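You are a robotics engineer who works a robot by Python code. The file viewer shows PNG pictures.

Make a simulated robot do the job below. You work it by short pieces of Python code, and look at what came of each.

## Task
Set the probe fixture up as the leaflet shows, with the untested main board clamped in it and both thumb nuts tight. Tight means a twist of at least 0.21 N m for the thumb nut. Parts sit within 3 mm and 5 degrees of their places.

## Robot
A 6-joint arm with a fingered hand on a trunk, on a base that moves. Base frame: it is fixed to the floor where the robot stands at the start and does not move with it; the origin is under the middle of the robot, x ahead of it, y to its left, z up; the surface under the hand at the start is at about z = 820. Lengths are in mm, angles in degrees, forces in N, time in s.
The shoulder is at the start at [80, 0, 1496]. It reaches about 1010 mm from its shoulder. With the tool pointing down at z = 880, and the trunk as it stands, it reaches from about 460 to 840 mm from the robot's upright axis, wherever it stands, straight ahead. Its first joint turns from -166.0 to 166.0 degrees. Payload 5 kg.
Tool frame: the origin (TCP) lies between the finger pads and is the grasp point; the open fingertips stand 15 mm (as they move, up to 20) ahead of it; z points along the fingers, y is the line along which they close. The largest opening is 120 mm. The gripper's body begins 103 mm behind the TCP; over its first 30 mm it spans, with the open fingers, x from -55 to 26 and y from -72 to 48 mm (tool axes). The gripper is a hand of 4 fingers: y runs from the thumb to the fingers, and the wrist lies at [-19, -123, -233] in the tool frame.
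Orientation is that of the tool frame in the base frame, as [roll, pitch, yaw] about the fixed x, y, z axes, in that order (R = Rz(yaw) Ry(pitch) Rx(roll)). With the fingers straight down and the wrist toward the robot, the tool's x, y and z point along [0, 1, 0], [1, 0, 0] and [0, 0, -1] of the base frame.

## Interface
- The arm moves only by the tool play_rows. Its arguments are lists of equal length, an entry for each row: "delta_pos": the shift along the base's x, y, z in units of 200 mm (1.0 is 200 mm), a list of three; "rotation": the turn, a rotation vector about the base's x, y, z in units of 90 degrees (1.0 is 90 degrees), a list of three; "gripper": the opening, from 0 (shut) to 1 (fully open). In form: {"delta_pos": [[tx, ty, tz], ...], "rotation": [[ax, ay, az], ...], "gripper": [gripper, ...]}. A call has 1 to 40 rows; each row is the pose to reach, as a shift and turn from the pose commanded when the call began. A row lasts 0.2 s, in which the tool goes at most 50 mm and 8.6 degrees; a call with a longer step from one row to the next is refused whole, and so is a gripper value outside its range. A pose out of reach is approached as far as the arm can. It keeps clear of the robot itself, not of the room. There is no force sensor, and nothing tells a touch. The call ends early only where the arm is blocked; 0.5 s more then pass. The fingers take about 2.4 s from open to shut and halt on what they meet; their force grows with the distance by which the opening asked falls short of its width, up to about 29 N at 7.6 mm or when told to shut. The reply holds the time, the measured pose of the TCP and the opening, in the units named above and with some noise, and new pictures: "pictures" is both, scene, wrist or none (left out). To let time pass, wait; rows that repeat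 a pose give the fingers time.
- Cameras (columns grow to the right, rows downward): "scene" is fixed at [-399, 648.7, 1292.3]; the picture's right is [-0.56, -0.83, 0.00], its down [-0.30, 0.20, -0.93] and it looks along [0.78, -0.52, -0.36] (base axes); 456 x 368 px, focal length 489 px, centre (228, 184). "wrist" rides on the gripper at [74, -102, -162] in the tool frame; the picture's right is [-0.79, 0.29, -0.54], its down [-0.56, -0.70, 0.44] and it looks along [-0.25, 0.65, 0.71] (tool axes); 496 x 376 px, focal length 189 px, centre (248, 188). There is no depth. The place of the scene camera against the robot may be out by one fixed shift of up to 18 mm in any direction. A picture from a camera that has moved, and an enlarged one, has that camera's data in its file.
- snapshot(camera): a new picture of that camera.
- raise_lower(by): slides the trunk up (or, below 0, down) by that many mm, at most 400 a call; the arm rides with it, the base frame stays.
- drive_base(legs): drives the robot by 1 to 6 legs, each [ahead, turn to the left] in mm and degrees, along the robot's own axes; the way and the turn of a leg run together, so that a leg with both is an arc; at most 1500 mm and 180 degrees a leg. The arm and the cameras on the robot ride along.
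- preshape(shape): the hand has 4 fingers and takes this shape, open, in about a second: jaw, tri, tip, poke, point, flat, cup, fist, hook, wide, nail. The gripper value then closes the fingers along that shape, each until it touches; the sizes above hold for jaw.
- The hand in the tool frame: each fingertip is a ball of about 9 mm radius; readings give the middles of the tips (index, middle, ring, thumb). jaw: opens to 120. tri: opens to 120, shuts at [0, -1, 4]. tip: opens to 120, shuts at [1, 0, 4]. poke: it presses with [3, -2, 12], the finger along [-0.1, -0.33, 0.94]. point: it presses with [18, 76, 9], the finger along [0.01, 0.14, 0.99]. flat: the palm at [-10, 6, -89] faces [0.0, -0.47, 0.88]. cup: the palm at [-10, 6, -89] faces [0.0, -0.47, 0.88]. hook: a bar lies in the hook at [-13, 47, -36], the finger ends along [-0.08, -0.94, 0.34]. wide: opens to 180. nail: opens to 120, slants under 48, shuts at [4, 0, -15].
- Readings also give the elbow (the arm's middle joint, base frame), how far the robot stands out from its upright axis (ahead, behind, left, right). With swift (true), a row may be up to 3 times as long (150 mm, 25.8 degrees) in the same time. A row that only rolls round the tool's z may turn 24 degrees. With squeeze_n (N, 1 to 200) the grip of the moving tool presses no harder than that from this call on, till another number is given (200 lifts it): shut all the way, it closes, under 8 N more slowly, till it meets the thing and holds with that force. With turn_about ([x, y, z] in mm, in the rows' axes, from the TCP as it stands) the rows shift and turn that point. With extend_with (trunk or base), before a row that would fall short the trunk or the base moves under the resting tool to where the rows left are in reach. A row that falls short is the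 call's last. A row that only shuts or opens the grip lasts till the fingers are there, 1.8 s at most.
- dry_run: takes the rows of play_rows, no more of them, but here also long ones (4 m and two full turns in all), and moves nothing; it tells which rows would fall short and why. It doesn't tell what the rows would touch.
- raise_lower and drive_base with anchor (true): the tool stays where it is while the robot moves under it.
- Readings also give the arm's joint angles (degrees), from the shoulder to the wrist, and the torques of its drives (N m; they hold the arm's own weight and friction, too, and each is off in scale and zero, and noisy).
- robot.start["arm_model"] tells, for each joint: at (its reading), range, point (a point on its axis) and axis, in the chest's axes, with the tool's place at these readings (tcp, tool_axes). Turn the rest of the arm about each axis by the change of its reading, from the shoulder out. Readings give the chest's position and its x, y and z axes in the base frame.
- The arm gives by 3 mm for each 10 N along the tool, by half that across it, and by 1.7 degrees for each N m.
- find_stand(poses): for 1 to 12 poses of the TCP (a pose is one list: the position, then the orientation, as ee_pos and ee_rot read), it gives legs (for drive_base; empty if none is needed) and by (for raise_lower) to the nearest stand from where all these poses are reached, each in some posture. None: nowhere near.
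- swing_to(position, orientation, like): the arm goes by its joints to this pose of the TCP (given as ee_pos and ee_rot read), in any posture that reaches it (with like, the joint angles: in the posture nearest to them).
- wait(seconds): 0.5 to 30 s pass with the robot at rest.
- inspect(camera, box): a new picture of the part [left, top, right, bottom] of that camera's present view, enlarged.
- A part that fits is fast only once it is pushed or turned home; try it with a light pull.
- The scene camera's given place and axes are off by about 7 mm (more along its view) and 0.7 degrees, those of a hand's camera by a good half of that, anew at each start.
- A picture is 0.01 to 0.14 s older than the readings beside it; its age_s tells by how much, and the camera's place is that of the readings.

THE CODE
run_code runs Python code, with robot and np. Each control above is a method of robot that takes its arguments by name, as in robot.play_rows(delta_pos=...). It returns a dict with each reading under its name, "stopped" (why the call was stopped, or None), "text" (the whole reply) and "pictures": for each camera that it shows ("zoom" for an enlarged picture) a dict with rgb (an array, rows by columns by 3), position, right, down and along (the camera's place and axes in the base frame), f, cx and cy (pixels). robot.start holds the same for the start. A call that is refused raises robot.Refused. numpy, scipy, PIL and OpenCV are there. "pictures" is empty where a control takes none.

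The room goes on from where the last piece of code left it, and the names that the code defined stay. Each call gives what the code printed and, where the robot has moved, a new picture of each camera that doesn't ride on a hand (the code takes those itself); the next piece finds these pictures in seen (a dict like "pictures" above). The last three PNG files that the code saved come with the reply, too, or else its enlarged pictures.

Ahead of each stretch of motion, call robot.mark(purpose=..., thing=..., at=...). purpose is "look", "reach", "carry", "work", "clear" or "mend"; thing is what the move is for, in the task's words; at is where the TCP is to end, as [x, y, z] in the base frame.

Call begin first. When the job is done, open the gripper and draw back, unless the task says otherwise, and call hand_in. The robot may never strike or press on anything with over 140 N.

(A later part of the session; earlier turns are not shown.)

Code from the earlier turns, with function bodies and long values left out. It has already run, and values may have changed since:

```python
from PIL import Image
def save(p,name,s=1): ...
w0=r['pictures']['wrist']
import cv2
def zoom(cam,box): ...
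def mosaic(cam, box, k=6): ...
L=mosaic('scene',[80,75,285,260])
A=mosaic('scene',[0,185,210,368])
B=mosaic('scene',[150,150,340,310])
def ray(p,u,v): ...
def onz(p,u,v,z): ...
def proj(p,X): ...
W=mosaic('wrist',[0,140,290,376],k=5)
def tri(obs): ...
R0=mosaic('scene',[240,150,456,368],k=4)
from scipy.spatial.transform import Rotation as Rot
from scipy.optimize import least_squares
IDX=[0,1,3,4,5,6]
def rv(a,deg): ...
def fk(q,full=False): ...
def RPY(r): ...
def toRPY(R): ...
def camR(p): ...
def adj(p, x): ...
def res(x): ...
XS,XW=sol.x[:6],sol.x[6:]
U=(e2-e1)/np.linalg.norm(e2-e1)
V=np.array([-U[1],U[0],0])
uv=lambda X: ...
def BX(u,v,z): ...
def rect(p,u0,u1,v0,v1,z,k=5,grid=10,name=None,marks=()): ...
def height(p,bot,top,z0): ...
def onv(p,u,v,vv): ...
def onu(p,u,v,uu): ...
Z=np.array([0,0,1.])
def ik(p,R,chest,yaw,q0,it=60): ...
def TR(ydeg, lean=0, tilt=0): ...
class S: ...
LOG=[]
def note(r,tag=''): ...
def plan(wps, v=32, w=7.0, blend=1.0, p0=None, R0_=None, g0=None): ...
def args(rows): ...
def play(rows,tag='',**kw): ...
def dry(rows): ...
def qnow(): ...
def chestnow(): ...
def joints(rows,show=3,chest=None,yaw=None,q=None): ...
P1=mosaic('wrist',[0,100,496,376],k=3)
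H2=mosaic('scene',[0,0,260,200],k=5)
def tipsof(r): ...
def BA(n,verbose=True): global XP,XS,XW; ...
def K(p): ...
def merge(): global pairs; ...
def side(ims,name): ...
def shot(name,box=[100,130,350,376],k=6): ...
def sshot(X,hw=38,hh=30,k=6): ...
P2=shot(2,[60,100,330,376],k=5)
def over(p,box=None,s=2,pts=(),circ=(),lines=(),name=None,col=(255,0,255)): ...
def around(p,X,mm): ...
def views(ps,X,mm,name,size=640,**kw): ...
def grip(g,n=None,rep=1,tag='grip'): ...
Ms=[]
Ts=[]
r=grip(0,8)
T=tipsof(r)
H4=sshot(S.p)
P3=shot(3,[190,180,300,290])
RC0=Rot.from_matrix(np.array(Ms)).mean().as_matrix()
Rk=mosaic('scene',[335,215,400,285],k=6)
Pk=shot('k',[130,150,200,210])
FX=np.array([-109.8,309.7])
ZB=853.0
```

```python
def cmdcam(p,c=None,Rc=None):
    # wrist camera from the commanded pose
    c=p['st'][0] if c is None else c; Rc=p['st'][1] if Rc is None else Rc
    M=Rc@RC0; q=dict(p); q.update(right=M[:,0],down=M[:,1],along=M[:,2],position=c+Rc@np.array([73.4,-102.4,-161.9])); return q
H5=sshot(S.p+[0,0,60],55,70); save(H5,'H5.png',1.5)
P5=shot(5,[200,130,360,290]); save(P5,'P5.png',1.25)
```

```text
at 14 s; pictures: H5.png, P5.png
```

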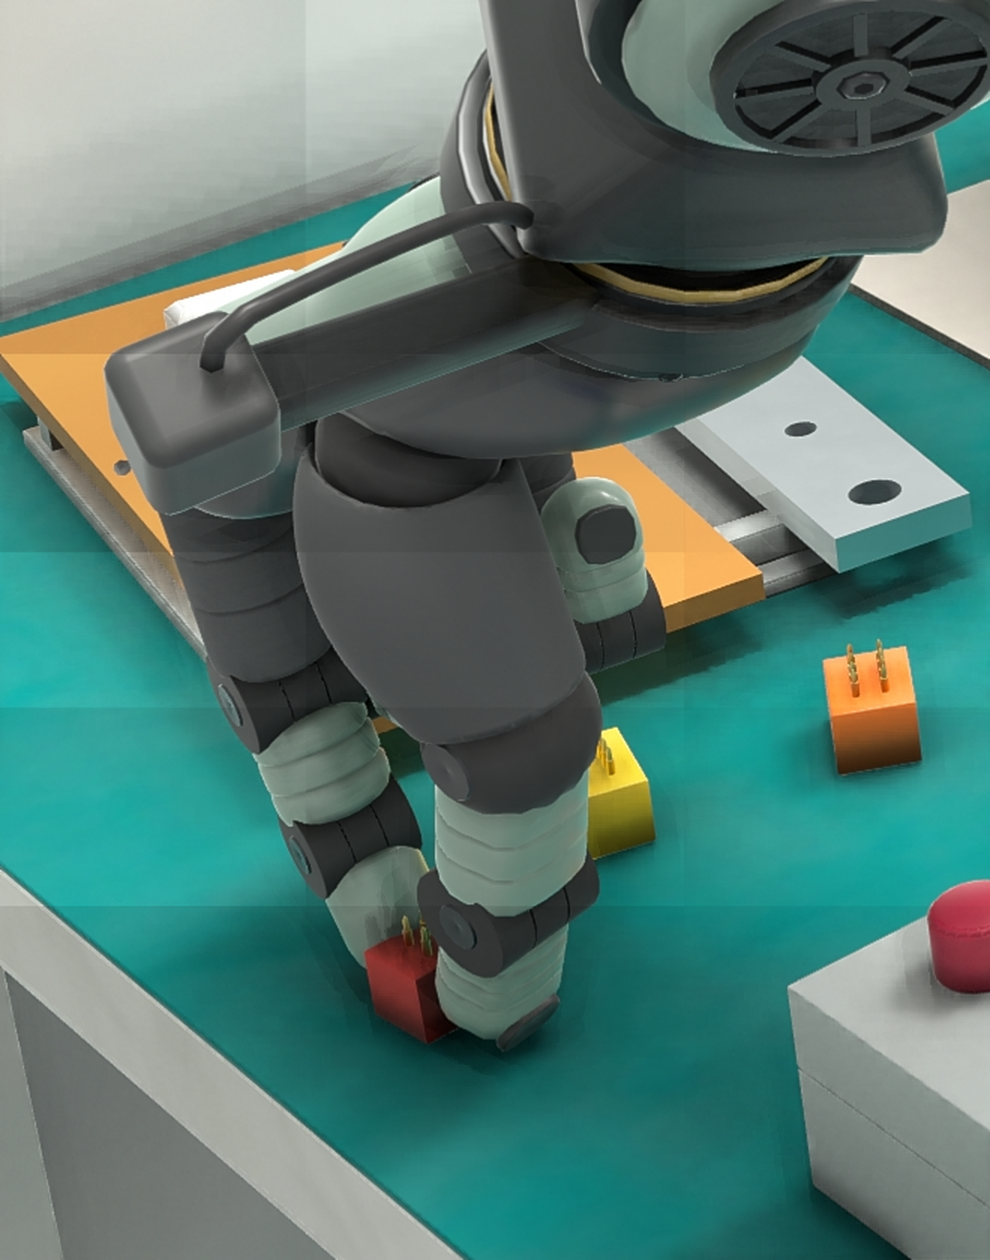

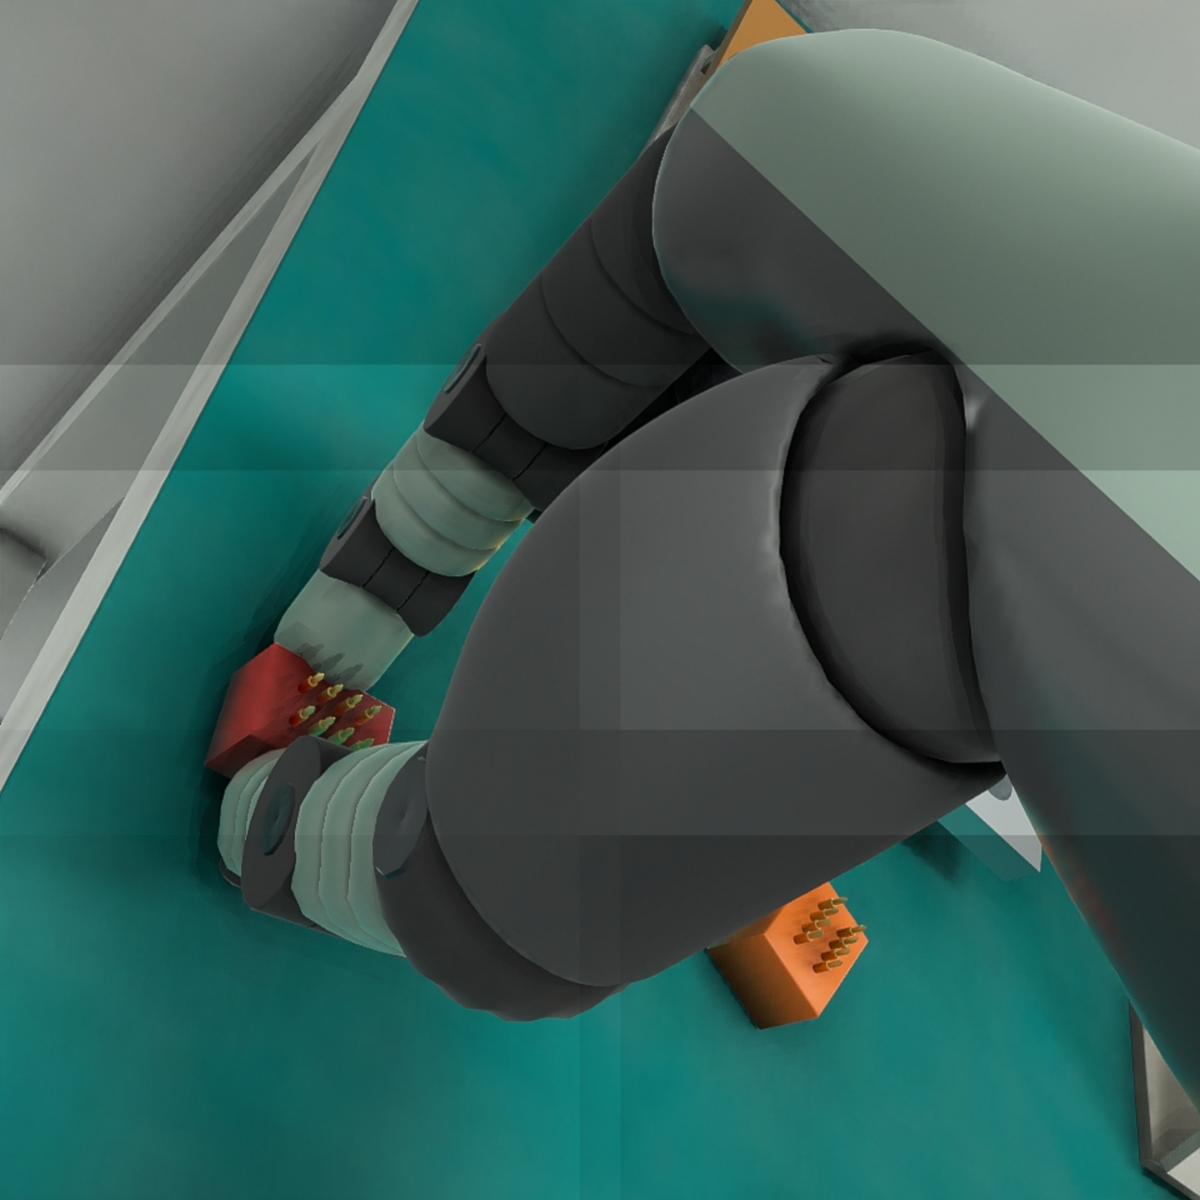

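```python
def KW(p): return adj(cmdcam(p),XW)
a,b=K(H5),KW(P5)
for n,c1,c2 in [('idx DIP',(301,855),(352,517)),('idx PIP',(231,704),(464,369)),('th IP',(457,927),(278,818)),('th MCP',(447,772),(398,815)),('red',(367,950),(275,643)),('red b',(427,1044),(205,767))]:
    X,e=tri([(a,c1[0]/1.5,c1[1]/1.5),(b,c2[0]/1.25,c2[1]/1.25)]); print(n,e,'tool',S.R.T@(X-S.p),uv(X))
def chain(pts,rads,step=6):
    out=[]
    for (p,r0),(q,r1) in zip(zip(pts,rads),zip(pts[1:],rads[1:])):
        p=np.array(p,float); q=np.array(q,float); n=max(2,int(np.linalg.norm(q-p)/step)+1)
        for t in np.linspace(0,1,n): out.append(np.r_[p+(q-p)*t,r0+(r1-r0)*t])
    return out
def hand_spheres(gap=16):
    h=(gap-16)/2.; S_=[]
    S_+=chain([(2,14+h,5),(3,26+.8*h,-12),(4,40+.55*h,-37),(8,47,-86)],[9,11,11.5,12])
    S_+=chain([(1,-16-h,3),(0,-27-.85*h,-19),(2,-42-.55*h,-60),(5,-50,-100)],[10,13,15,21])
    S_+=chain([(-14,48,-86),(-13,30,-38),(-12,2,-37),(-11,-4,-60)],[12,11.5,11,9])
    S_+=chain([(-36,44,-90),(-35,26,-44),(-34,-1,-44),(-33,-8,-67)],[12,11.5,11,9])
    for x in (8,-15,-38): S_+=chain([(x,42,-92),(x,-15,-130),(x,-65,-140)],[18,22,24],10)
    S_+=chain([(-19,-66,-158),(-19,-90,-190)],[42,44],10)
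    S_+=chain([(-19,-85,-180),(80,-110,-176)],[10,10],10)+[np.array([79,-112,-174,20.])]
    return np.array(S_)
def worldsph(p,R,sp): return np.c_[sp[:,:3]@R.T+p,sp[:,3]]
def arm_spheres(q,chest,yaw):
    Rc=rv(Z,yaw); p,R,pts,axs=fk(q,True); pts=pts@Rc.T+chest; axs=axs@Rc.T
    wr=pts[4]; f=axs[3]; a6=axs[4]; n=np.cross(f,a6); out=[]
    for s in (-1,1):
        for t in np.linspace(0,2*np.pi,12,endpoint=False): out.append(np.r_[wr+s*a6*32+(f*np.cos(t)+n*np.sin(t))*26,18])
    for d in np.arange(55,240,12):
        for s in (-1,1):
            for t in (-1,1): out.append(np.r_[wr-f*d+a6*s*22+n*t*22,18])
    for s in (-1,1): out.append(np.r_[pts[2]+axs[2]*s*20,58])
    return np.array(out)
def silh(p,sph,s=1.0,name=None):
    im=np.asarray(p['rgb']).copy(); m=np.zeros(im.shape[:2],np.uint8)
    for x in sph:
        d=(x[:3]-p['position'])@p['along']
        if d<20: continue
        c=proj(p,x[:3]); cv2.circle(m,(int(c[0]),int(c[1])),int(x[3]*p['f']/d),255,-1)
    cs,_=cv2.findContours(m,cv2.RETR_LIST,cv2.CHAIN_APPROX_NONE); cv2.drawContours(im,cs,-1,(255,0,255),1)
    I=Image.fromarray(im); I=I.resize((int(I.width*s),int(I.height*s)))
    if name: I.save(name)
    return I
H6=mosaic('scene',[0,100,260,330],k=5); H6['id']='s'
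c,y=chestnow()
silh(K(H6),np.vstack([worldsph(S.p,S.R,hand_spheres()),arm_spheres(qnow(),c,y)]),name='s1.png')
t=[l for l in LOG if l[0]=='to red 1'][0]
silh(K(H2),np.vstack([worldsph(t[1],t[2],hand_spheres(50)),arm_spheres(np.array(t[3]['joint angles'])[IDX],c,y)]),name='s2.png')
```

```text
idx DIP [0.2, 0.2] tool [10.8 27.9 -6.6] [-437.   444.7  843.4]
idx PIP [0.3, 0.3] tool [ 14.4  38.1 -35.6] [-440.6  454.2  872.6]
th IP [0.3, 0.3] tool [  9.4 -26.3 -17.1] [-435.6  390.2  852.4]
th MCP [0.1, 0.1] tool [ 14.  -40.  -56.7] [-440.2  375.5  891.6]
red [0.0, 0.0] tool [10.3  8.9  4.8] [-436.5  426.   831.4]
red b [0.4, 0.4] tool [ 9.2 -8.  16.9] [-435.4  409.5  818.9]
at 14 s; pictures: s1.png, s2.png
```

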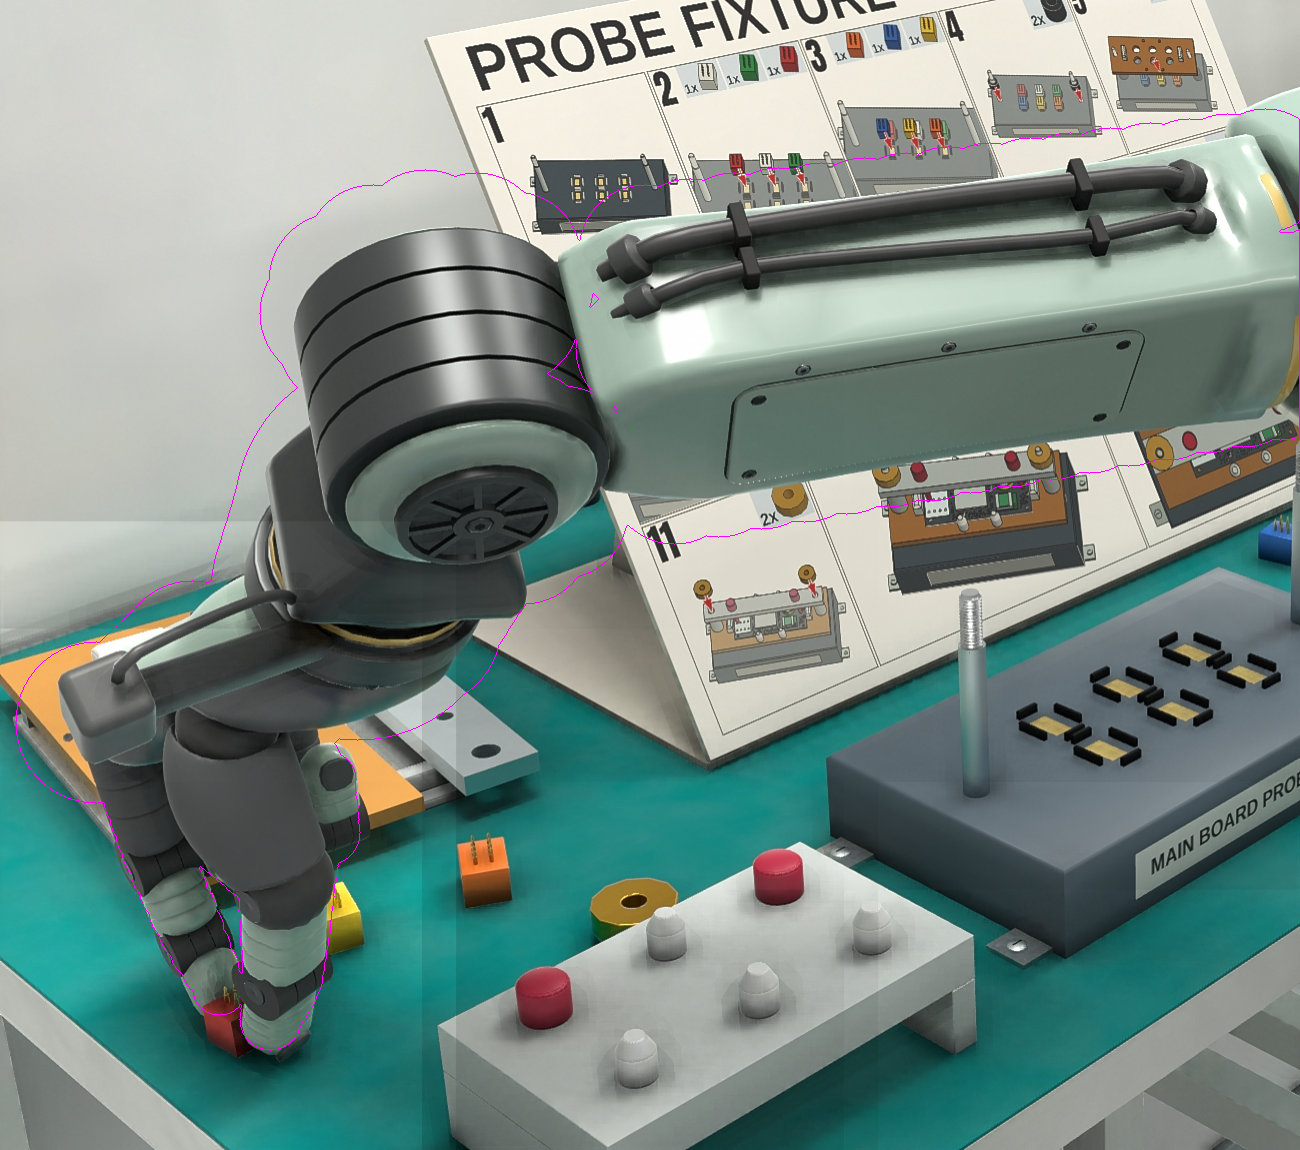

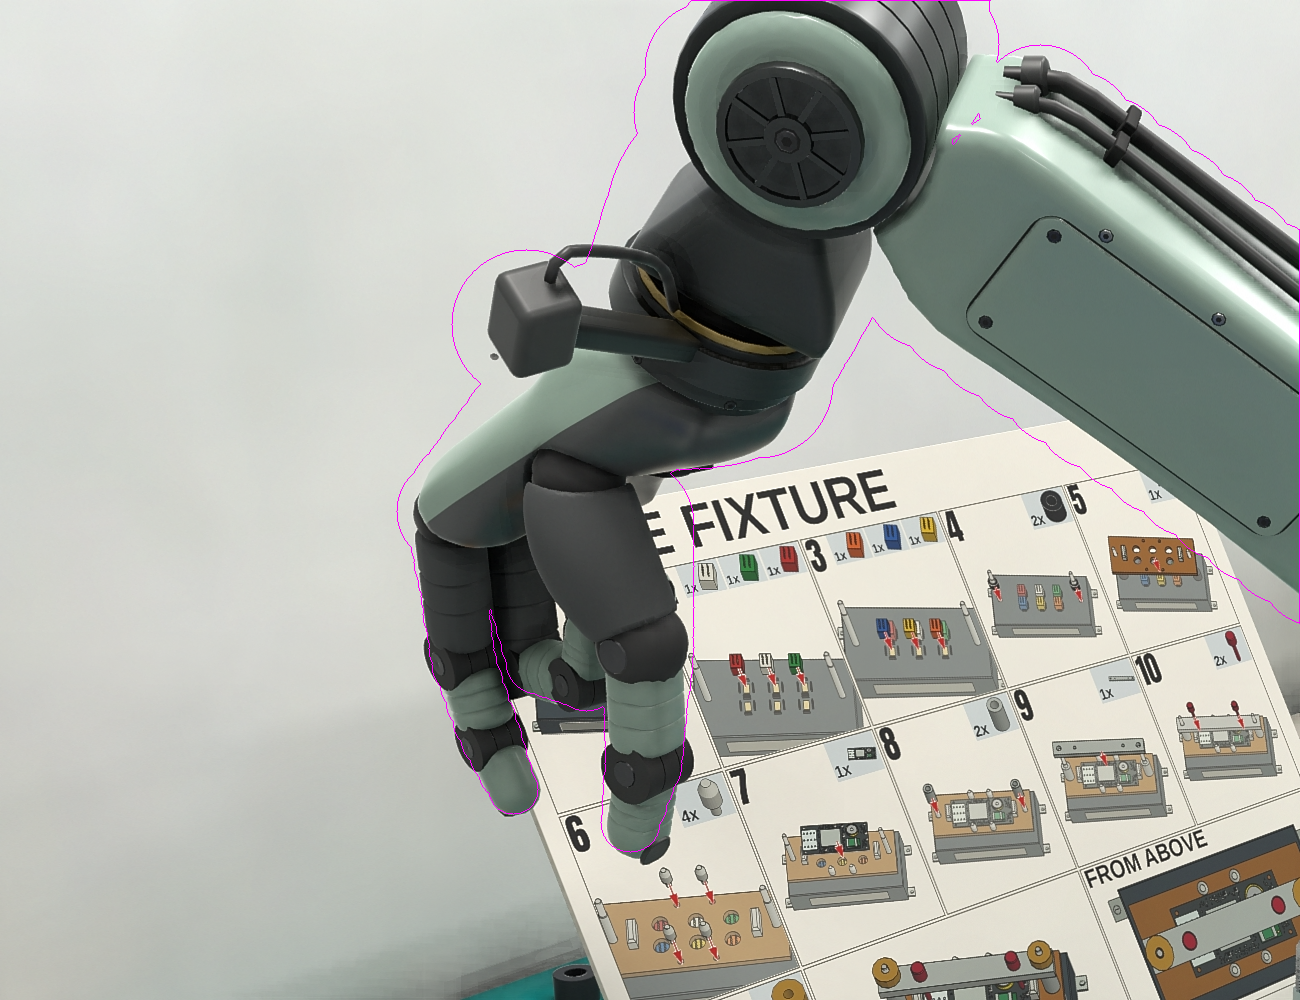

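```python
def hand_spheres(gap=16):
    h=(gap-16)/2.; S_=[]
    S_+=chain([(2,14+h,5),(2.5,27+.75*h,-9),(4,39+.6*h,-36),(8,45,-86)],[9,10.5,11.5,12])
    S_+=chain([(1,-16-h,3),(0,-27-.85*h,-18),(1,-41-.55*h,-58),(3,-48,-100)],[10,13,15,20])
    S_+=[np.array([1,-23-h,10,4.5])]
    S_+=chain([(-14,46,-86),(-13,30,-38),(-12,2,-36),(-11,-4,-60)],[12,11.5,11,9])
    S_+=chain([(-36,44,-90),(-35,26,-44),(-35,-1,-44),(-33,-8,-67)],[12,11.5,11,9])
    for x in (10,-15,-39): S_+=chain([(x,40,-94),(x,-15,-128),(x*0.9,-60,-140)],[16,19,20],10)
    S_+=chain([(-19,-66,-158),(-19,-92,-192)],[36,38],10)
    S_+=chain([(-19,-85,-180),(76,-106,-170)],[8,8],10)+[np.array([78,-109,-172,16.])]
    return np.array(S_)
def arm_spheres(q,chest,yaw):
    Rc=rv(Z,yaw); p,R,pts,axs=fk(q,True); pts=pts@Rc.T+chest; axs=axs@Rc.T
    wr=pts[4]; f=axs[3]; a6=axs[4]; n=np.cross(f,a6); out=[]
    for s in (-1,0,1):
        for t in np.linspace(0,2*np.pi,14,endpoint=False): out.append(np.r_[wr+s*a6*24+(f*np.cos(t)+n*np.sin(t))*24,12])
        out.append(np.r_[wr+s*a6*24,20])
    for d in np.arange(45,240,10):
        for s in (-1,0,1):
            for t in (-1,0,1): out.append(np.r_[wr-f*d+a6*s*19+n*t*19,14])
    for s in (-1,1): out.append(np.r_[pts[2]+axs[2]*s*15,55])
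    return np.array(out)
BUV=np.array([U,V,Z])
def dbox(P,c,h,R=np.eye(3)):
    q=np.abs((P-c)@R)-h; return np.linalg.norm(np.maximum(q,0),axis=1)+np.minimum(q.max(1),0)
def dcyl(P,c,r,z0,z1):
    a=np.linalg.norm(P[:,:2]-np.array(c)[:2],axis=1)-r; b=np.abs(P[:,2]-(z0+z1)/2)-(z1-z0)/2
    return np.hypot(np.maximum(a,0),np.maximum(b,0))+np.minimum(np.maximum(a,b),0)
def leafbox(tl,tr,bl):
    tl,tr,bl=map(np.array,(tl,tr,bl)); a=tr-tl; b=tl-bl; b=b-a*(a@b)/(a@a); R=np.array([a/np.linalg.norm(a),b/np.linalg.norm(b),np.cross(a,b)/np.linalg.norm(np.cross(a,b))]).T
    c=tl+a/2-b/2-R[:,2]*2; return lambda P: dbox(P,c,np.array([np.linalg.norm(a)/2,np.linalg.norm(b)/2,2.5]),R)
ENV={'wall':lambda P:756-P[:,1],'leaf':leafbox((-215,591,1085),(205.5,580,1085),(-219,442,821)),'leaf2':leafbox((485,700,1085),(905,700,1085),(485,552,821)),
 'postL':lambda P:dcyl(P,(FX[0]-92,FX[1]),4.6,850,930),'postR':lambda P:dcyl(P,(FX[0]+92,FX[1]),4.6,850,930),
 'base':lambda P:dbox(P,np.array([FX[0],FX[1],836.5]),np.array([110,60,16.5])),'rack':lambda P:dbox(P,np.array([-342.5,281.6,846]),np.array([70,42,27])),
 'table':lambda P:P[:,2]-820,'brace':lambda P:np.minimum(*[np.maximum(np.maximum(np.abs(P[:,0]-u)-2,((P[:,1]-626)*0.95+(P[:,2]-822)*0.3)),np.maximum(P[:,2]-1040,(440+0.565*(P[:,2]-821))-P[:,1])) for u in (-130,125)])}
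def clear(p,R,gap=16,q=None,chest=None,yaw=None,skip=(),top=4):
    sp=worldsph(p,R,hand_spheres(gap))
    if q is not None: sp=np.vstack([sp,arm_spheres(q,chest,yaw)])
    P=sp[:,:3]@BUV.T; d={k:float((f(P)-sp[:,3]).min()) for k,f in ENV.items() if k not in skip}
    return [(k,round(v,1)) for k,v in sorted(d.items(),key=lambda kv:kv[1])[:top]]
for (du,dv) in [(-40,14),(40,14),(-40,-14),(40,-14)]:
    for yd in (90,-90):
        print(du,dv,yd,[(ln,clear(BX(FX[0]+du,FX[1]+dv,869),TR(yd,ln),22,skip=('base','table'),top=1)[0][1]) for ln in (-30,-20,-10,0,10,20,30)])
```

```text
-40 14 90 [(-30, -2.6), (-20, -4.7), (-10, -6.9), (0, -4.2), (10, 3.7), (20, 9.1), (30, 12.4)]
-40 14 -90 [(-30, 14.5), (-20, 12.4), (-10, 7.1), (0, -2.4), (10, -10.3), (20, -9.4), (30, -3.3)]
40 14 90 [(-30, -2.6), (-20, -8.1), (-10, -11.2), (0, -4.6), (10, 5.2), (20, 12.1), (30, 14.5)]
40 14 -90 [(-30, 8.6), (-20, 5.4), (-10, 2.0), (0, -2.3), (10, -3.3), (20, -7.2), (30, -5.0)]
-40 -14 90 [(-30, 8.6), (-20, 5.4), (-10, 2.0), (0, -2.3), (10, -3.3), (20, -7.2), (30, -5.0)]
-40 -14 -90 [(-30, -2.6), (-20, -8.1), (-10, -11.2), (0, -4.6), (10, 5.2), (20, 12.1), (30, 14.5)]
40 -14 90 [(-30, 14.5), (-20, 12.4), (-10, 7.1), (0, -2.4), (10, -10.3), (20, -9.4), (30, -3.3)]
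40 -14 -90 [(-30, -2.6), (-20, -4.7), (-10, -6.9), (0, -4.2), (10, 3.7), (20, 9.1), (30, 12.4)]
at 14 s; pictures: none, as the robot has not moved
```

```python
robot.mark(purpose='reach',thing='red probe block',at=BX(-426.2,417,836.5).tolist())
r=grip(0.21)
Rn=TR(0,17,-1.5)
r=play(plan([(BX(-426.2,417,831.5)-Rn@np.array([1.5,0,4]),Rn,None)],w=6),'lean')
H4=sshot(S.p); P3=shot(3,[190,180,300,290]); T=np.array(r['fingertips'])@S.R.T+S.p
views([K(H4),KW(P3)],S.p-[0,0,5],35,'v.png',circ=[(T[0],9),(T[3],10)],pts=[T[0],T[3],BX(-426,417.2,833)])
side([rect(p,-450,-400,392,442,833,k=12,grid=5) for p in (K(H4),KW(P3))],'r.png')
```

```text
t=15.5 stop=None uvz=[-425.6  415.3  836.3] meas-cmd=[ 0.6 -1.7  0.3] rot=[-0.2  0.4  0.2] w=32.5 q=[-77.7  14.   75.1 -35.3 -73.1  69. ] chest=[   0.1   -0.3 1496.2]
[[1.0, 21.2, 5.0], [-11.1, -4.0, -56.8], [-33.2, -8.2, -66.3], [-0.2, -27.3, 3.6]]
t=17.5 stop=None uvz=[-423.   416.1  836.3] meas-cmd=[ 0.6 -0.8  1.4] rot=[-0.2  0.   0. ] w=26.3 q=[-73.5   5.3  84.  -29.3 -58.6  74. ] chest=[   0.3   -1.6 1495.3]
at 18 s; pictures: scene, v.png, r.png
```

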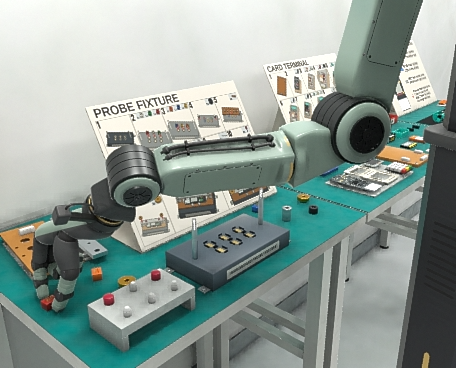

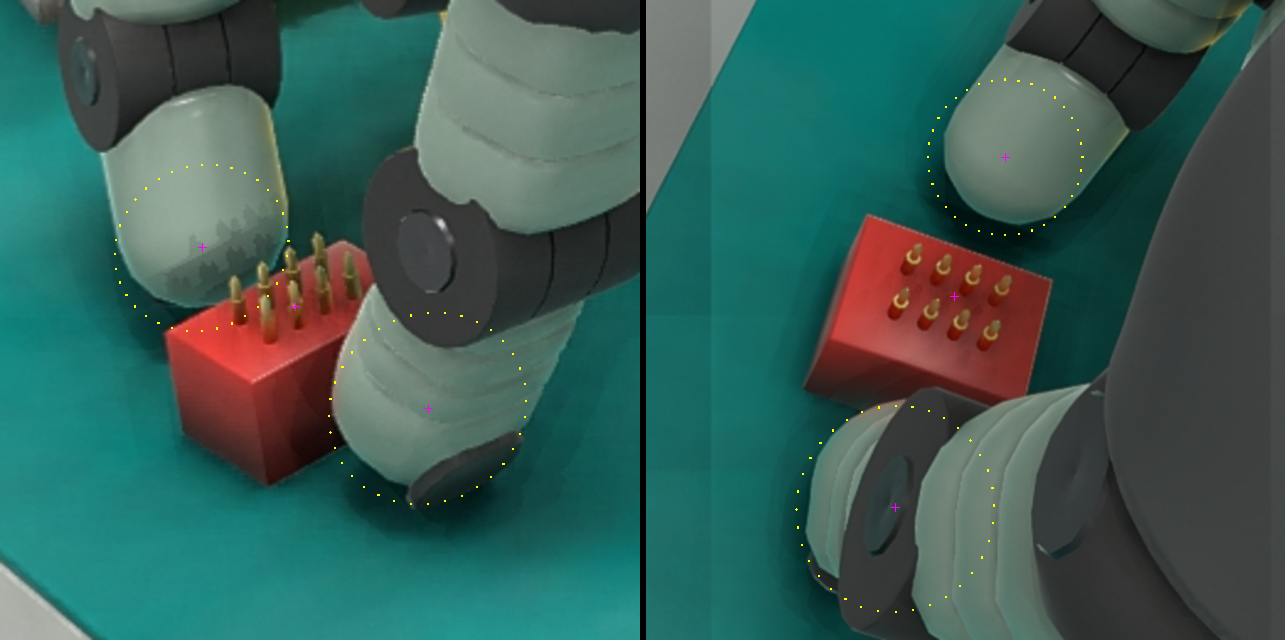

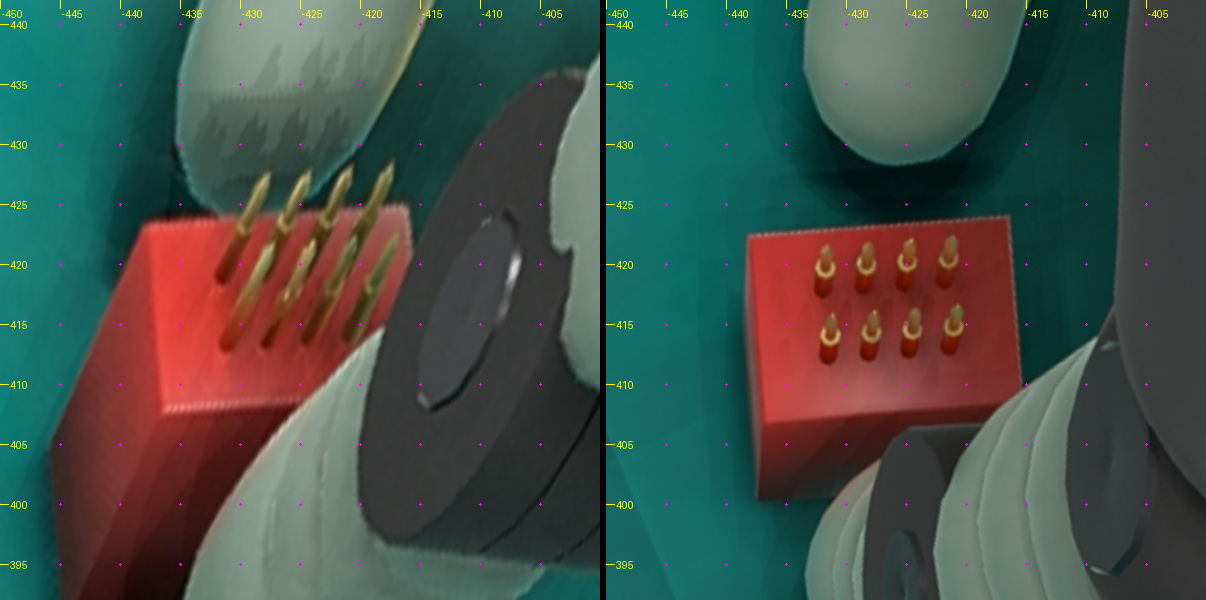

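```python
r=grip(0,6)
robot.mark(purpose='carry',thing='red probe block',at=BX(FX[0]-40,FX[1]+14,869).tolist())
r=play(plan([(S.p+[0,0,12],None,None,6),(S.p+[0,0,50],None,None,16)]),'lift'); print(r['fingertips'])
H4=sshot(S.p); P3=shot(3,[190,180,300,290]); T=np.array(r['fingertips'])@S.R.T+S.p
views([K(H4),KW(P3)],S.p-[0,0,8],28,'v.png',circ=[(T[0],9),(T[3],10)],pts=[T[0],T[3]])
```

```text
t=19.0 stop=None uvz=[-423.2  417.2  835.8] meas-cmd=[0.4 0.3 0.9] rot=[-0.1  0.2 -0.1] w=14.8 q=[-73.6   5.3  83.8 -29.4 -58.5  74.2] chest=[   0.2   -1.1 1495.3]
[[1.9, 14.6, 3.6], [-11.1, -4.1, -61.4], [-33.4, -7.8, -71.1], [0.6, -16.1, 3.3]]
t=21.0 stop=None uvz=[-423.1  416.8  884. ] meas-cmd=[ 0.5 -0.1 -0.9] rot=[-0.2 -0.  -0.1] w=13.0 q=[-73.6   4.8  92.6 -27.5 -65.9  69.8] chest=[   1.1    0.1 1496.8]
[[1.7, 15.9, 4.5], [-11.1, -4.6, -63.7], [-33.4, -6.6, -73.0], [0.6, -16.1, 3.3]]
at 21 s; pictures: scene, v.png
```

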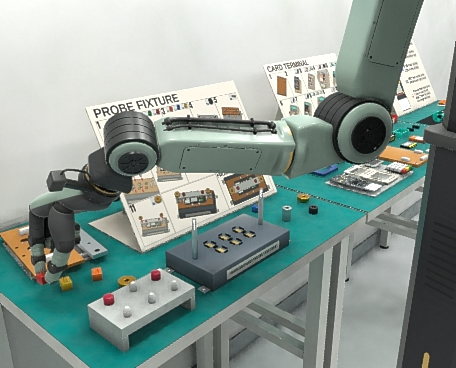

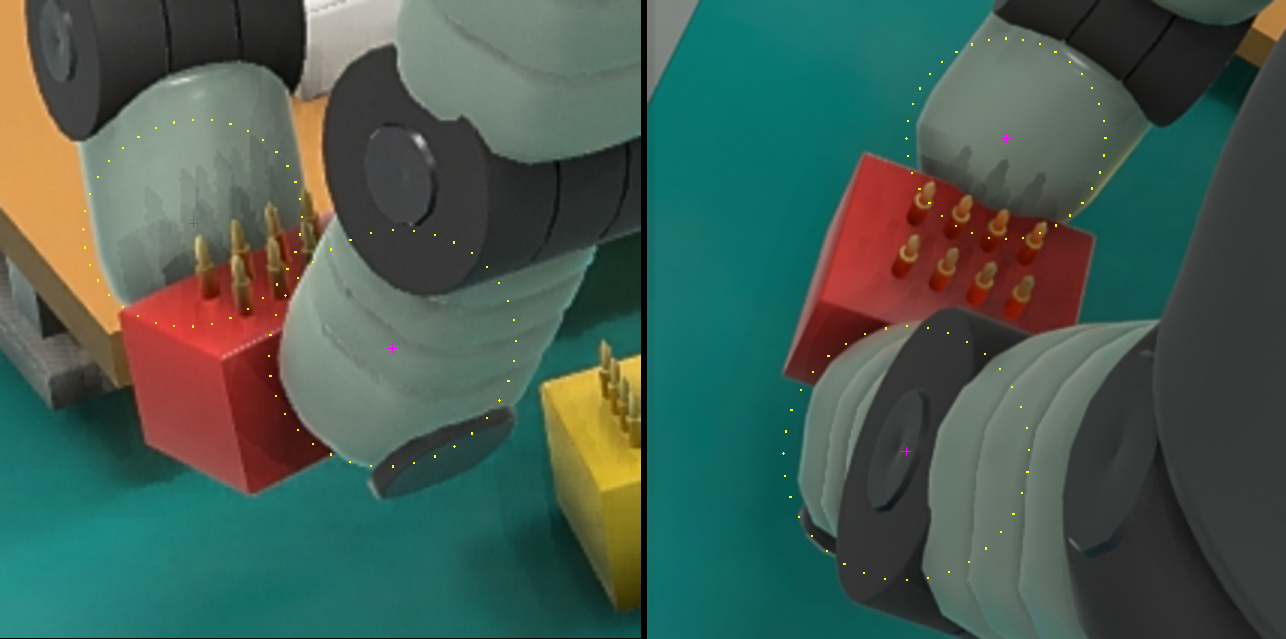

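```python
def check(rows,gap=16,skip=('table',),chest=None,yaw=None,q=None,verbose=False):
    c,y=chestnow(); c=c if chest is None else chest; y=y if yaw is None else yaw
    qs=joints(rows,0,c,y,q); worst={}
    for i,((p,R,g),qq) in enumerate(zip(rows,qs)):
        cl=clear(p,R,max(gap,g*120),qq,c,y,skip,top=20)
        if verbose: print(i,uv(p),qq,cl[:3])
        for k,v in cl:
            if k not in worst or v<worst[k][0]: worst[k]=(v,i)
    print('clear',sorted(worst.items(),key=lambda kv:kv[1][0])[:5]); print('q range',qs.min(0),qs.max(0),'max step',np.abs(np.diff(qs,axis=0)).max(0) if len(qs)>1 else 0,'n',len(rows)); dry(rows)
    return qs
PIN=np.array([1.2,0,4.])
def at(X,R,off=PIN): return X-R@off
Rp=TR(90-3.5,17,-1.5)
rows=plan([(BX(-390,405,950),TR(10,17,-1.5),None),(BX(-230,350,975),TR(65,17,-1.5),None),(at(BX(FX[0]-40,FX[1]+14,950),Rp),Rp,None),(at(BX(FX[0]-40,FX[1]+14,880),Rp),Rp,None,16)])
check(rows)
```

```text
clear [('postL', (13.4, 18)), ('base', (16.1, 20)), ('rack', (59.3, 0)), ('postR', (72.9, 20)), ('leaf', (92.8, 20))]
q range [ -73.6   -9.1   93.   -27.3 -109.8  -66.3] [-20.3   4.6 121.6  44.3 -65.7  69.5] max step [ 5.   2.6  6.7  8.3  6.1 11.7] n 21
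every row is in reach
at 21 s; pictures: scene
```

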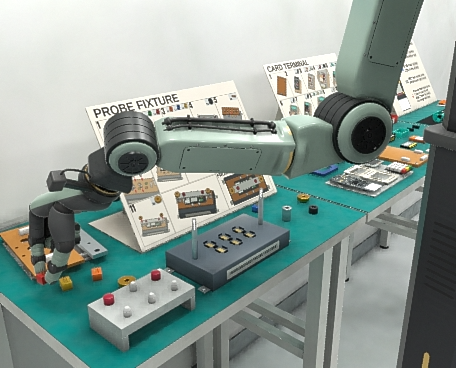

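```python
VW=[]
def views(ps,X,mm,name,size=640,**kw):
    global VW
    ims=[]; VW=[]; x0=0
    for p in ps:
        b,h=around(p,X,mm); s=size/(2*h); I=over(p,b,s,**kw); bi=[int(t) for t in b]
        sx=I.width/(bi[2]-bi[0]); sy=I.height/(bi[3]-bi[1])
        VW.append((p,x0,x0+I.width,bi[0],bi[1],sx,sy)); x0+=I.width+6; ims.append(I)
    return side(ims,name)
def clk(x,y):
    for p,a,b,l,t,sx,sy in VW:
        if a<=x<=b+3: return (p,l+(x-a)/sx,t+y/sy)
def fitpose(obs,c0,R0_,free=1.0,sig=1.0):
    # obs: (model point,(x,y) in last views picture); second camera may shift by 'free' mm
    O=[(np.array(m,float),)+clk(*c) for m,c in obs]; p0=VW[0][0]
    def res(x):
        R=Rot.from_rotvec(np.radians(x[3:6])).as_matrix()@R0_; out=[]
        for m,p,u,v in O:
            X=c0+x[:3]+R@m+(0 if p is p0 else x[6:9]); out+=list((proj(p,X)-[u,v])/(0.5*sig if p is p0 else 0.8*sig))
        return np.r_[out,x[6:9]/max(free,1e-3),x[:3]/20,x[3:6]/20]
    s=least_squares(res,np.zeros(9),loss='soft_l1'); R=Rot.from_rotvec(np.radians(s.x[3:6])).as_matrix()@R0_
    print('fit c',np.round(uv(c0+s.x[:3]),2).tolist(),'rot(u,v,z)',uv(s.x[3:6]),'shift2',uv(s.x[6:9]),'res',np.abs(s.fun[:-9]).max().round(1))
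    return c0+s.x[:3],R
RB=BUV.T.copy()
def boxlines(c,R,h,z0,z1):
    P=lambda a,b,z:c+R@np.array([a*h[0],b*h[1],z]); cs=[(-1,-1),(1,-1),(1,1),(-1,1),(-1,-1)]
    return [[P(a,b,z) for a,b in cs] for z in (z0,z1)]+[[P(a,b,z0),P(a,b,z1)] for a,b in cs[:4]]
views([K(H4),KW(P3)],S.p-[0,0,8],28,'v.png')
c,R=fitpose([((-11,8,13),(121,310)),((-11,-8,13),(220,357)),((-11,8,0),(146,443)),((-11,-8,0),(251,494)),((-11,8,13),(864,152)),((11,8,13),(1095,235)),((-11,-8,13),(820,293)),((-11,-8,0),(784,374))],BX(-426,417,869),RB)
print('in tool',S.R.T@(c-S.p))
views([K(H4),KW(P3)],S.p-[0,0,8],28,'v.png',lines=boxlines(c,R,(11,8),0,13))
```

```text
fit c [-425.43, 418.02, 867.86] rot(u,v,z) [-5.1 -0.   3.9] shift2 [-0.7  0.3 -0.1] res 2.0
in tool [-3.2  0.7 16.8]
at 21 s; pictures: v.png
```

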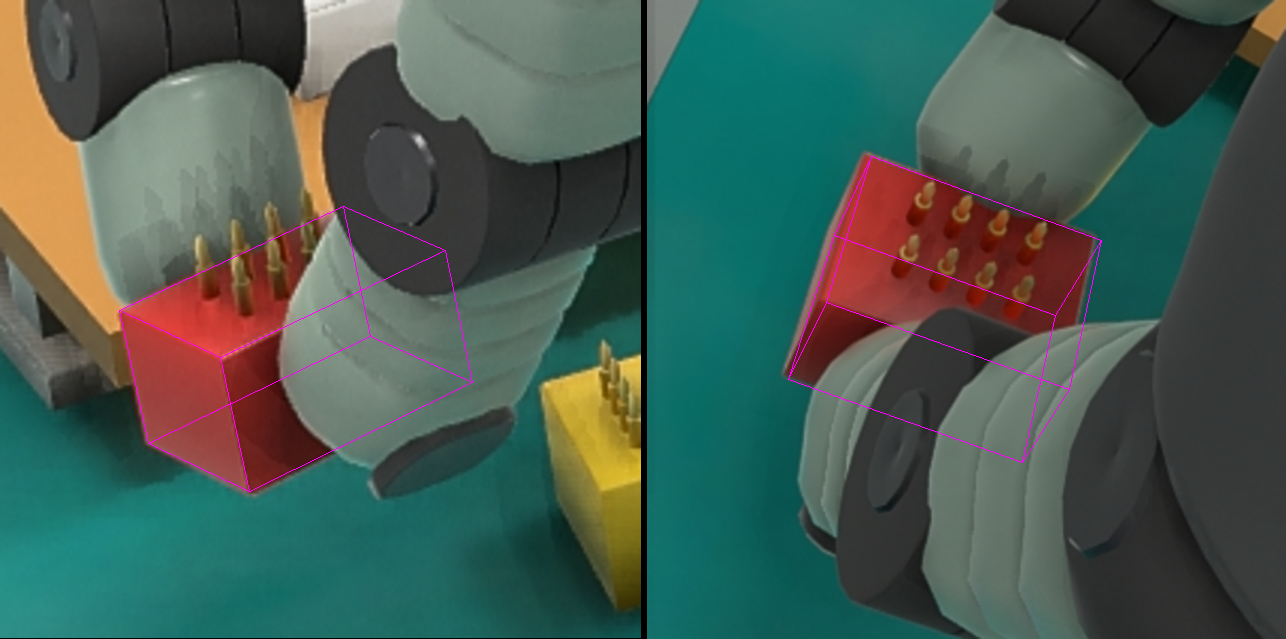

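```python
def sethold(c,R): S.hc=S.R.T@(c-S.p); S.hR=S.R.T@R
def toolfor(c,R): Rt=R@S.hR.T; return c-Rt@S.hc,Rt
def held(): return S.p+S.R@S.hc,S.R@S.hR
sethold(c,R)
def OR(yaw,ra=0,rb=0): return rv(Z,yaw)@RB@rv([1,0,0],ra)@rv([0,1,0],rb)
def pocket(du,dv,z=0): return BX(FX[0]+du,FX[1]+dv,ZB+z)
pt,Rp=toolfor(pocket(-40,14,9),OR(90,-1.5))
rows=plan([(BX(-390,405,950),TR(10,17,-3),None),(BX(-230,350,975),TR(65,17,-4),None),(pt+[0,0,75],Rp,None),(pt,Rp,None,16)])
check(rows); r=play(rows,'hover pocket red'); print(r['fingertips'],r['stands out'])
H4=sshot(pocket(-20,0,15),45,35); P4=shot(3,[100,150,330,376]); save(P4,'P4.png'); save(H4,'H4.png',2)
F=mosaic('wrist',[0,0,496,376],k=2); save(F,'F.png')
```

```text
clear [('base', (10.2, 20)), ('postL', (15.6, 18)), ('rack', (59.3, 0)), ('postR', (64.5, 20)), ('leaf', (91.6, 20))]
q range [ -73.7  -10.5   93.   -27.4 -109.5  -69.6] [-17.5   4.6 121.9  47.5 -65.7  69.5] max step [ 5.4  2.9  6.8  9.   6.5 12.4] n 21
every row is in reach
t=25.4 stop=None uvz=[-147.9  325.7  878.1] meas-cmd=[-0.4  0.3 -0.8] rot=[-0.1  0.2 -0.2] w=13.1 q=[ -17.5   -7.9  103.7   45.2 -102.5  -69.3] chest=[   1.1   -0.1 1496.8]
[[2.0, 15.1, 5.0], [-11.1, -4.6, -63.7], [-33.4, -6.6, -73.0], [0.3, -16.4, 4.6]] [449.0, 296.0, 338.0, 338.0]
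at 25 s; pictures: scene, P4.png, H4.png, F.png
```

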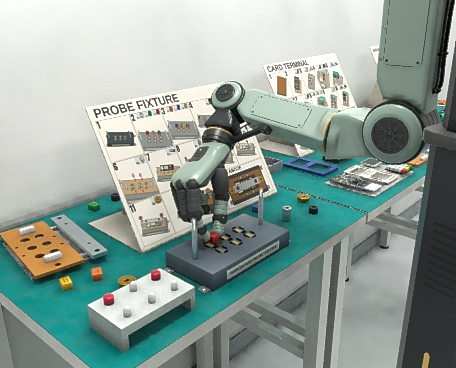

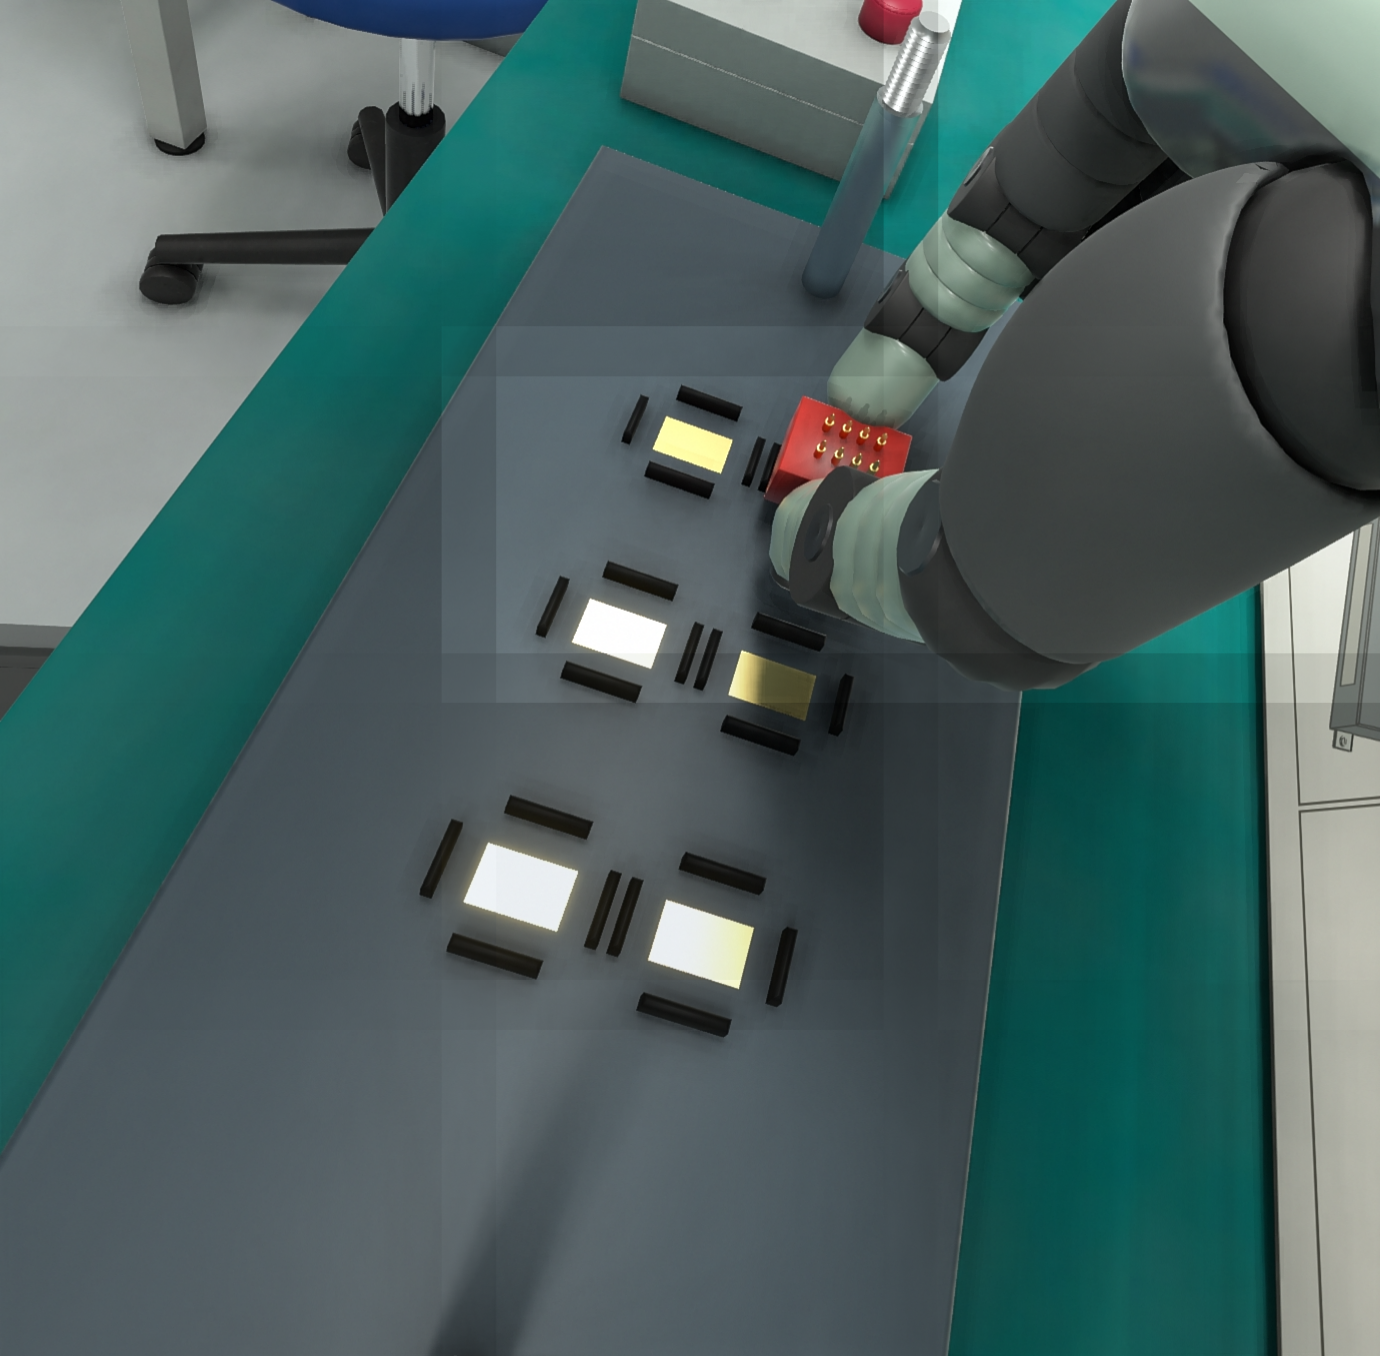

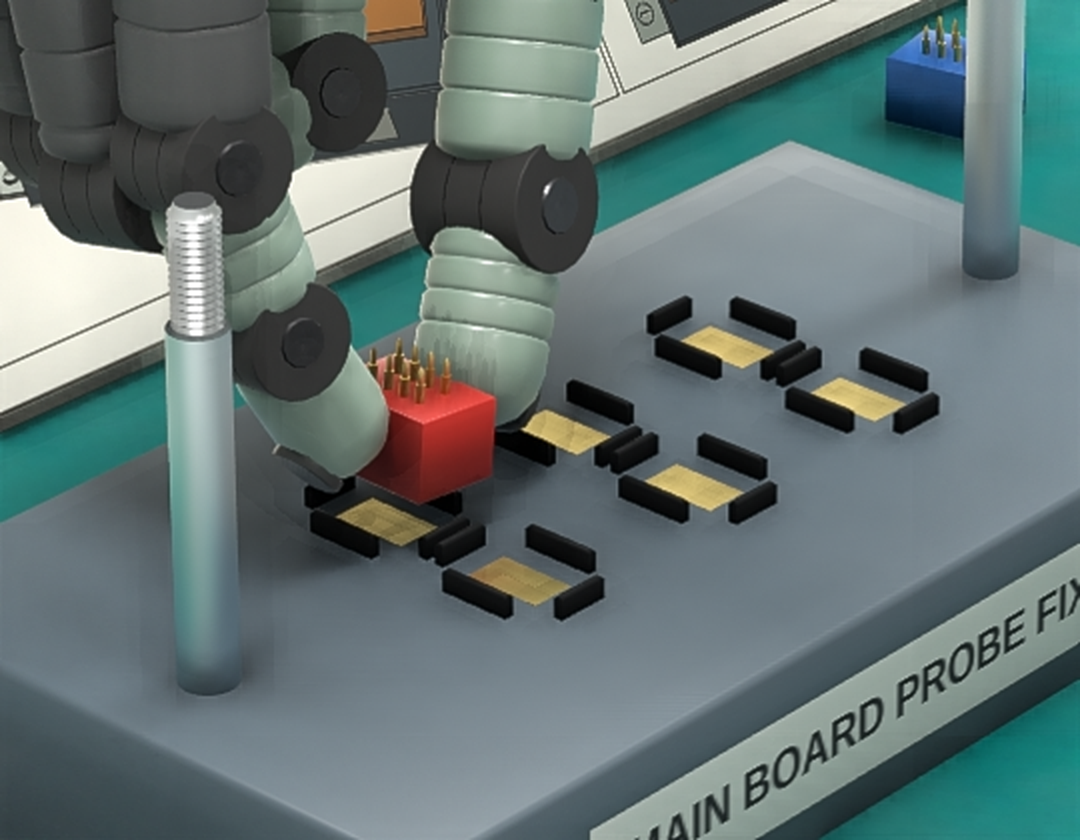

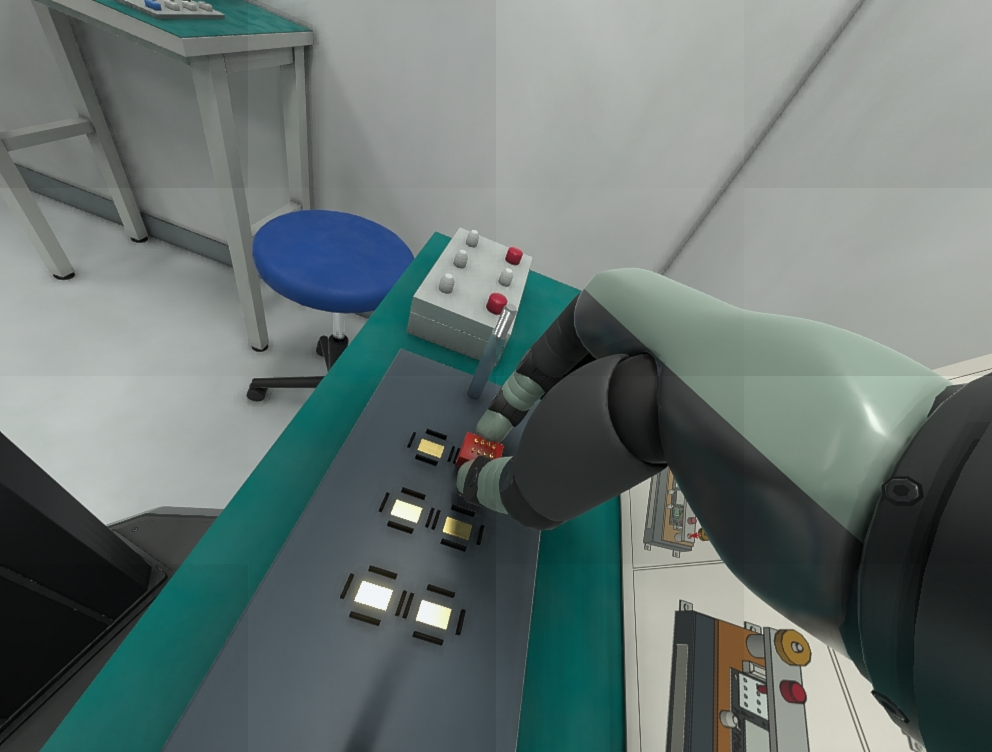

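```python
P4['id']=3
cP=cmdcam(P4)
def padcent(p,du,dv,thr=None):
    c=proj(p,pocket(du,dv)); im=np.asarray(p['rgb']).astype(float); lum=im[...,0]+im[...,1]-0.8*im[...,2]
    poly=proj(p,np.array([pocket(du+a*6.2,dv+b*9.5) for a,b in [(-1,-1),(1,-1),(1,1),(-1,1)]]))
    m=np.zeros(lum.shape,np.uint8); cv2.fillConvexPoly(m,poly.astype(np.int32),1)
    vals=lum[m>0]; th=(np.percentile(vals,85)+np.percentile(vals,25))/2
    mm=((lum>th)&(m>0)).astype(np.uint8); ys,xs=np.nonzero(mm); return xs.mean()+0.5,ys.mean()+0.5
for du,dv in [(-40,-14),(0,-14),(40,-14),(40,14),(0,14)]:
    a=padcent(K(B),du,dv); b=padcent(KW(P4),du,dv)
    print(du,dv,np.round(uv(onz(K(B),*a,ZB))[:2]-FX-[du,dv],2).tolist(),np.round(uv(onz(KW(P4),*b,ZB))[:2]-FX-[du,dv],2).tolist(),np.round(uv(onz(adj(P4,XW),*b,ZB))[:2]-FX-[du,dv],2).tolist())
rect(KW(P4),-215,-50,275,345,ZB,k=8,name='r.png',marks=[(FX[0]+a,FX[1]+b) for a in(-40,0,40) for b in(-14,14)]+[(FX[0]-92,FX[1])])
c,R=held()
views([K(H4),KW(P4)],c+[0,0,3],26,'v.png',lines=boxlines(c,R,(11,8),0,13))
Fb=shot('b',[0,200,130,376]); save(Fb,'Fb.png')
```

```text
-40 -14 [0.22, 0.16] [-3.04, 0.38] [-4.15, -2.08]
0 -14 [0.49, -0.01] [-2.88, 0.35] [-3.94, -2.2]
40 -14 [0.8, -0.15] [-2.76, 0.35] [-3.77, -2.27]
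40 14 [0.8, 0.01] [-2.8, 0.49] [-3.73, -2.11]
0 14 [0.52, 0.11] [-1.93, -2.22] [-2.89, -4.75]
at 25 s; pictures: r.png, v.png, Fb.png
```

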